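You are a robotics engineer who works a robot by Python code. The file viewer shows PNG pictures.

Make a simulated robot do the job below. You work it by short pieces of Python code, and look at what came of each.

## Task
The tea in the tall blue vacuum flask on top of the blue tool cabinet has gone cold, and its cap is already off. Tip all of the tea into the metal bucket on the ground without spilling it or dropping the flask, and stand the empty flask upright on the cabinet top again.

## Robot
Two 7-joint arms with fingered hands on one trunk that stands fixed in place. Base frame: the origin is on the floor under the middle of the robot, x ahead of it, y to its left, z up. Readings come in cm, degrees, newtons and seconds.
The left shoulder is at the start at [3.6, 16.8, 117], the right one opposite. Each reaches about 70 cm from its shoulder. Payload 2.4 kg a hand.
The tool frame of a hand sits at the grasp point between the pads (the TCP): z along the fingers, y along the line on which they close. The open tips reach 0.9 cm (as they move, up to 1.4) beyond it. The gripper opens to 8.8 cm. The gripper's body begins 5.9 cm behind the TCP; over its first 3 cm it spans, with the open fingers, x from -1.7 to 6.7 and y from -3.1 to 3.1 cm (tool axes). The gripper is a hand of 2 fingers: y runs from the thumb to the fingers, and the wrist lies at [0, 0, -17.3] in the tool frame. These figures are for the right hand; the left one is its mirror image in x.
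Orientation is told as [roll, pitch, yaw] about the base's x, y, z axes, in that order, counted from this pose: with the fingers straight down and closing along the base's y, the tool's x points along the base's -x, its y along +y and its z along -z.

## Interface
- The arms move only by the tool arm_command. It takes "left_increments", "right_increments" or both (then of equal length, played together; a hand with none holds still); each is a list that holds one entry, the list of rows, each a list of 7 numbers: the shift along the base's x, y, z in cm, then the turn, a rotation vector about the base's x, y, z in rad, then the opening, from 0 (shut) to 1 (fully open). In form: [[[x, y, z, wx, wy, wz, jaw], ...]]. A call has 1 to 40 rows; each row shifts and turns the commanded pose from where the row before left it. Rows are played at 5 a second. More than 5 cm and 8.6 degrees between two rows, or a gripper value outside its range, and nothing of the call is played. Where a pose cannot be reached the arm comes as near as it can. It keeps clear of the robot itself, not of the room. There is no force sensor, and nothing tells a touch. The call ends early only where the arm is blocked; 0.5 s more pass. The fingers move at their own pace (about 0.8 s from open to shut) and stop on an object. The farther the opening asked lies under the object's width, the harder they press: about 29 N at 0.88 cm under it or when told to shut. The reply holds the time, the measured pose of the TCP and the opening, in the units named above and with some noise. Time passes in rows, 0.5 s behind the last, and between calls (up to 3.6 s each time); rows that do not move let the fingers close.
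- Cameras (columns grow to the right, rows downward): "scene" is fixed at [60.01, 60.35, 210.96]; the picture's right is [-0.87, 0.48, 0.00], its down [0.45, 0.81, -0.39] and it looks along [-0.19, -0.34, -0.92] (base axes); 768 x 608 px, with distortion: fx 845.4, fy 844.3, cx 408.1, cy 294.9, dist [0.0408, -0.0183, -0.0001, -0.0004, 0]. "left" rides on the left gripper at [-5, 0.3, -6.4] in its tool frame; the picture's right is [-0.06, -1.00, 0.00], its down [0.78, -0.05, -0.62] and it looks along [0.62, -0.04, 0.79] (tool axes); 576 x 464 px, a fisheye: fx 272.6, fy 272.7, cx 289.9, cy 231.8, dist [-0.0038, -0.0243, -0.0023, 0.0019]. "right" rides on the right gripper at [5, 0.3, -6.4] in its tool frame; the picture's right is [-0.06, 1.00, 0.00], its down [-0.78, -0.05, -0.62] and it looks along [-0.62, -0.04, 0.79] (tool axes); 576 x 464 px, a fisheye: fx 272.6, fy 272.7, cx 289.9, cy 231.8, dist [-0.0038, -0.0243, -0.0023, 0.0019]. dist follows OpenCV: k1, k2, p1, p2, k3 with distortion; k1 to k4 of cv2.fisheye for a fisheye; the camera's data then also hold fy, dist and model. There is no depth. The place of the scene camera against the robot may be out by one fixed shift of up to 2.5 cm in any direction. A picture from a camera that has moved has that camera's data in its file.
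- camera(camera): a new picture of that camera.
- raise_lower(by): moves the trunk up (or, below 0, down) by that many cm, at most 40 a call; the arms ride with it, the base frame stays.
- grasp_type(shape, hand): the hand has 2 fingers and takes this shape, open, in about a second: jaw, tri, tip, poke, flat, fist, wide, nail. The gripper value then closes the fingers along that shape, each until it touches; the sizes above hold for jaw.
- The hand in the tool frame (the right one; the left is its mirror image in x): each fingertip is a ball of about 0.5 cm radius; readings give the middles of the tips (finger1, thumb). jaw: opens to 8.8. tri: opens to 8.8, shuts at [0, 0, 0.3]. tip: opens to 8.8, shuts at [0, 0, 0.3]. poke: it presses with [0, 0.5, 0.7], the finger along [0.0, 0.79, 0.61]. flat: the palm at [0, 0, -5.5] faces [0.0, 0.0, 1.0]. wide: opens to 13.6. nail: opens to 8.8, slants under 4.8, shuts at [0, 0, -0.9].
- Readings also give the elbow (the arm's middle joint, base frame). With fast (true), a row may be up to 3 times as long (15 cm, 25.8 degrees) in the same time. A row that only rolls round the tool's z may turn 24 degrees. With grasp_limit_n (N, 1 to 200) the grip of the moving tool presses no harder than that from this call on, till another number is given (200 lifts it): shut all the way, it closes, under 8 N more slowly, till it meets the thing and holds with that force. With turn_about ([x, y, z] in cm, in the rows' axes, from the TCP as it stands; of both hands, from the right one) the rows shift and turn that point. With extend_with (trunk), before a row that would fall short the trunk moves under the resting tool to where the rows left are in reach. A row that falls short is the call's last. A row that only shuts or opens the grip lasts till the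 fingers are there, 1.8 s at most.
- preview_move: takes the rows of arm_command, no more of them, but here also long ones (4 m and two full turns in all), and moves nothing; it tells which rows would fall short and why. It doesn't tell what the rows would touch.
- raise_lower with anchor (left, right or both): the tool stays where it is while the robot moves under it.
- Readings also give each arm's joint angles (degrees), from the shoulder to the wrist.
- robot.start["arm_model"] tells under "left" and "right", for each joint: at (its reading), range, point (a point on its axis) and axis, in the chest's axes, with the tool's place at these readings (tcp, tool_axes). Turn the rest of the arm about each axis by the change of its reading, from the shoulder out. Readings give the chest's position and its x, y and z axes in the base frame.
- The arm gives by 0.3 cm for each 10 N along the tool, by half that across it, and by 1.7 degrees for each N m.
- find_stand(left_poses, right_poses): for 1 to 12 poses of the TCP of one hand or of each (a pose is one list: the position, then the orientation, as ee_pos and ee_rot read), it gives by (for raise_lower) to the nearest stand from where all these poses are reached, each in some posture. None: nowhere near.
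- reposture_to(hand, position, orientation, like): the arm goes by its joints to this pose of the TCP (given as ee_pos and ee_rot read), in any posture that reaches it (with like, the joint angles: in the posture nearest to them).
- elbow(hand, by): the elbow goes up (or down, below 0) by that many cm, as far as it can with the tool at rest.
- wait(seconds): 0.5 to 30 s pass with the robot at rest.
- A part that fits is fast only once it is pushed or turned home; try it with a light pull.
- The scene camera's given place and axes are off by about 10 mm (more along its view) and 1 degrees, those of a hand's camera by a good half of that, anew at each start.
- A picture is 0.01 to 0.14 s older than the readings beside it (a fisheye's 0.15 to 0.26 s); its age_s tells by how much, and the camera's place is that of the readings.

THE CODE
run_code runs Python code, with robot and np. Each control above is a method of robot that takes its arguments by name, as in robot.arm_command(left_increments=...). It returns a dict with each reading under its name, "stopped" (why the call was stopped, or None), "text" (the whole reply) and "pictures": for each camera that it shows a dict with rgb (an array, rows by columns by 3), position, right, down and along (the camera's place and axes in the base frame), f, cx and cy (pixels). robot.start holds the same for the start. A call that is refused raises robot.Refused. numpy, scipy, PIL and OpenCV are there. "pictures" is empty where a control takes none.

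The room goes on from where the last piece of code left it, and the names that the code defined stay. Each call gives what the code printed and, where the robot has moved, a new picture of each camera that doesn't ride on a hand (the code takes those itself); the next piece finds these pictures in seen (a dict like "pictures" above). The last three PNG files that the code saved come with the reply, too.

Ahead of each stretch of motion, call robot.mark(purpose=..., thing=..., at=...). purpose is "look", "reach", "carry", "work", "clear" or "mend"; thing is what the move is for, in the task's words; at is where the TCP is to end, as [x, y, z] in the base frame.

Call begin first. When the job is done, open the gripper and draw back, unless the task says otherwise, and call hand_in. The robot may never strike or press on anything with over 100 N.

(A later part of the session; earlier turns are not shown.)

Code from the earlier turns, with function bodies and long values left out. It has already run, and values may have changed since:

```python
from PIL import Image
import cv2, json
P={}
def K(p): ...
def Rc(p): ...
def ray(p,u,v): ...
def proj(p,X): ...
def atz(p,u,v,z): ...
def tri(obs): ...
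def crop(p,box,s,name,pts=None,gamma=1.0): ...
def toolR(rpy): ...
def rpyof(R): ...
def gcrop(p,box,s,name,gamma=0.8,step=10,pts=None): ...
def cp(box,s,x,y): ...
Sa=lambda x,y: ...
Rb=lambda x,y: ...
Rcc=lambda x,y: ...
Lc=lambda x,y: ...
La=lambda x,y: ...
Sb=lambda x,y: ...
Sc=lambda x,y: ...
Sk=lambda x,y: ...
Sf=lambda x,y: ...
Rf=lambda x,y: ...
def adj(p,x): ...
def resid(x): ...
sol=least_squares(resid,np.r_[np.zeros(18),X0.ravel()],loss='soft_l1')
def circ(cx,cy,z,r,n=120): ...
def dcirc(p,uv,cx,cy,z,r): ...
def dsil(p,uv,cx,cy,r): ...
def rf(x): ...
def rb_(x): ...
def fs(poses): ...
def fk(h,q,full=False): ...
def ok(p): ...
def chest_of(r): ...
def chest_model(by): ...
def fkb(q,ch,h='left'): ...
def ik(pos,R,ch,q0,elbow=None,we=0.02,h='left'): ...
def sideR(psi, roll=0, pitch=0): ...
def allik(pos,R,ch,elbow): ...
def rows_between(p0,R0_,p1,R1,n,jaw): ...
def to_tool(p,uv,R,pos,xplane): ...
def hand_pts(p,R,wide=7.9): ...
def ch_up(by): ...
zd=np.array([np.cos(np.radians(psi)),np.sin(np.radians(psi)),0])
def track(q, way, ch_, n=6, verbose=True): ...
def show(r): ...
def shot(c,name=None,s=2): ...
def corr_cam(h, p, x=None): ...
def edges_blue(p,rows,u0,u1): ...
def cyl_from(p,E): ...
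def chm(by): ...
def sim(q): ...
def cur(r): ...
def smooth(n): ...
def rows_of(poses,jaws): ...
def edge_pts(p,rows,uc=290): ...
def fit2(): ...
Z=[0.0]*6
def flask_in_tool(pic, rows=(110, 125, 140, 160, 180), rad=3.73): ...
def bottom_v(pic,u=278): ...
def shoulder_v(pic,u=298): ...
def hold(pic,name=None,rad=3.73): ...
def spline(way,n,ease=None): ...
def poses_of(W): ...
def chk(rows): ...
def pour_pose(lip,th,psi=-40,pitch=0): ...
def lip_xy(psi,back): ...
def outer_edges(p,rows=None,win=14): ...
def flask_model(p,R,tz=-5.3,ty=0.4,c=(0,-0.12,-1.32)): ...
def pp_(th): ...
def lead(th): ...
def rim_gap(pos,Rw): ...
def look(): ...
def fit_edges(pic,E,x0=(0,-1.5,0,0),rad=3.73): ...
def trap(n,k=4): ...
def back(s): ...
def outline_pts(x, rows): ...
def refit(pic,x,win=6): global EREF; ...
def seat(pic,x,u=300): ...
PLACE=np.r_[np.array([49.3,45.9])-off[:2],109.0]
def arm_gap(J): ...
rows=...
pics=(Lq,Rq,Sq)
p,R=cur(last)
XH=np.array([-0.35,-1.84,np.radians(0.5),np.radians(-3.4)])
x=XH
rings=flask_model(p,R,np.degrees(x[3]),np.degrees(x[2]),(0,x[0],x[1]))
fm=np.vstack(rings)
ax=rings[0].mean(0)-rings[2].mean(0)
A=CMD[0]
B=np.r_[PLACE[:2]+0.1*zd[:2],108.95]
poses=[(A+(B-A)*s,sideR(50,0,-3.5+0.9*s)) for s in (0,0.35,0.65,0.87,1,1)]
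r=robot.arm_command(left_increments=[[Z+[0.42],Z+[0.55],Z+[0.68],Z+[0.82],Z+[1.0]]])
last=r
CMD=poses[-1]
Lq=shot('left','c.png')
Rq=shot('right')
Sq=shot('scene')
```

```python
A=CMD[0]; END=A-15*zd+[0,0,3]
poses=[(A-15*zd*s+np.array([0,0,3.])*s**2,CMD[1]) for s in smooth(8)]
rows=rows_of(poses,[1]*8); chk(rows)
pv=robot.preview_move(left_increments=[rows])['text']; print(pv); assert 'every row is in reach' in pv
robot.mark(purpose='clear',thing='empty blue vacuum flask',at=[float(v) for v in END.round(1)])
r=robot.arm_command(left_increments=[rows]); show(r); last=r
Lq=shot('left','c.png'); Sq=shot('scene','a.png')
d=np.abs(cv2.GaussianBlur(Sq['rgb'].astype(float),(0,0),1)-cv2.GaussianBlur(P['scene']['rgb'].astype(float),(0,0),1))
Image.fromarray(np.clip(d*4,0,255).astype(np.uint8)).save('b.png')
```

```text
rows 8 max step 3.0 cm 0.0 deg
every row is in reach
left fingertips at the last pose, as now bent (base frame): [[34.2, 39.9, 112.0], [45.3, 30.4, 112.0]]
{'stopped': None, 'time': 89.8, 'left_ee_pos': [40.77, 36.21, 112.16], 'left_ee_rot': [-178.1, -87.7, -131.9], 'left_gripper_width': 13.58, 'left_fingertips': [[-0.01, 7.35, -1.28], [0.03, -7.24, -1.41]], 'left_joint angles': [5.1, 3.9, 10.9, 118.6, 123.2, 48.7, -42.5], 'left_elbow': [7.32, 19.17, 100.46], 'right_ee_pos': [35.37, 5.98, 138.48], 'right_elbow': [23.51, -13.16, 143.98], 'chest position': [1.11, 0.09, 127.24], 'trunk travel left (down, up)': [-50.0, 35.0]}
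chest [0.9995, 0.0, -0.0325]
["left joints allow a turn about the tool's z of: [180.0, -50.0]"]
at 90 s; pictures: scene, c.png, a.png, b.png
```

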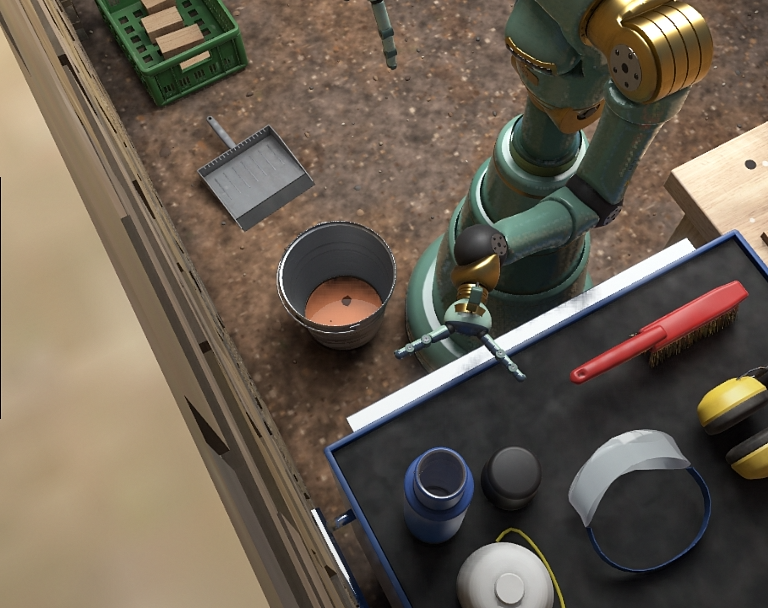

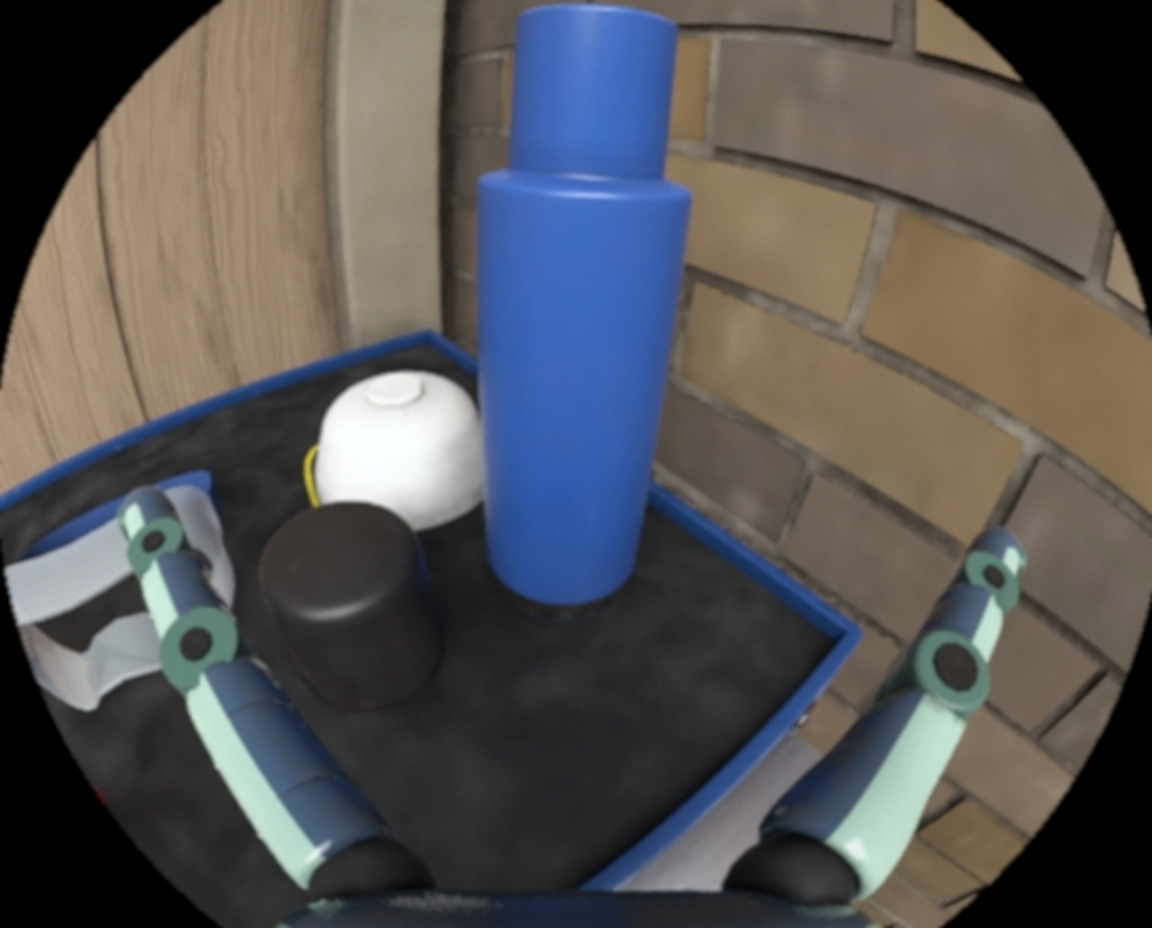

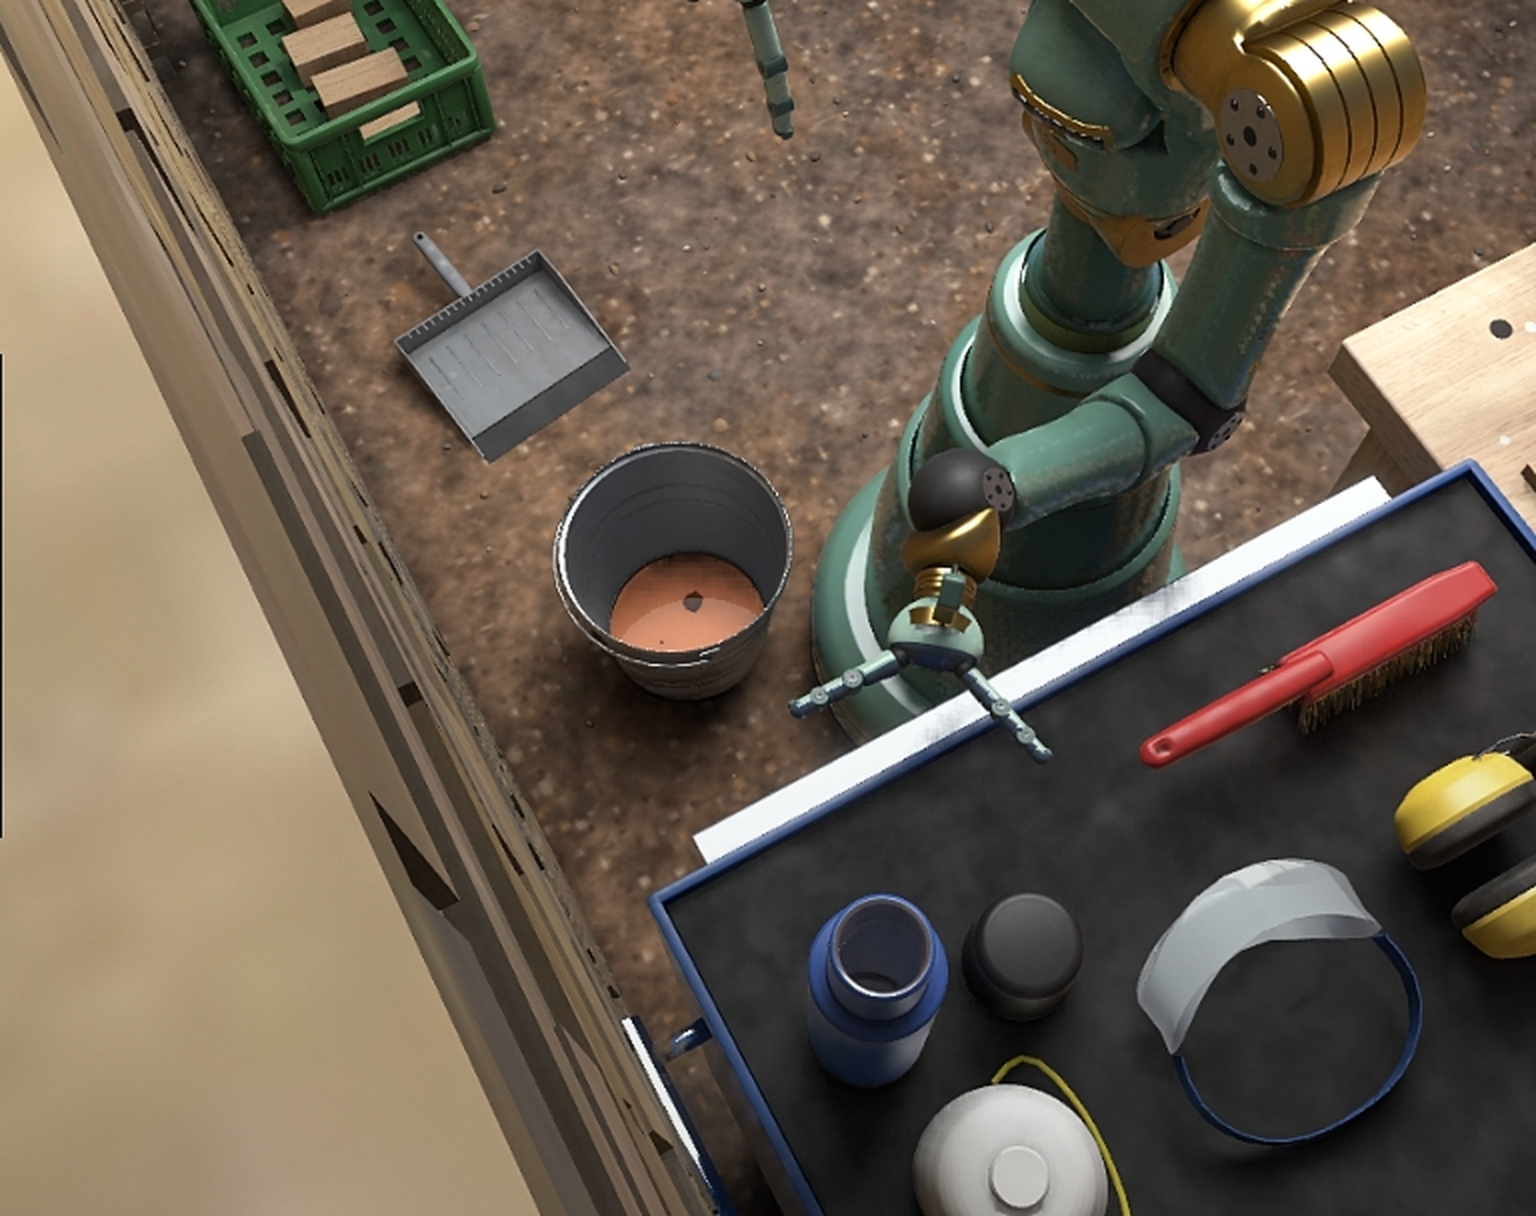

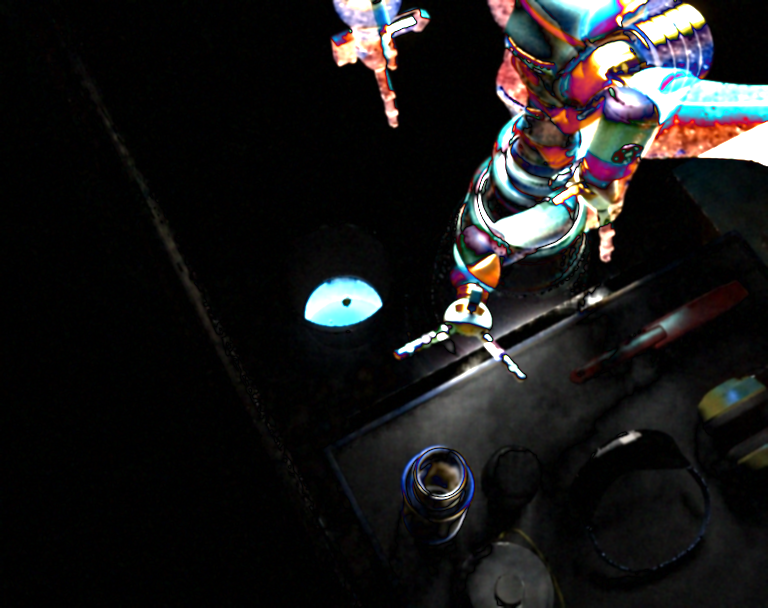

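Request:
hand_in()

```text
Handed in.
```

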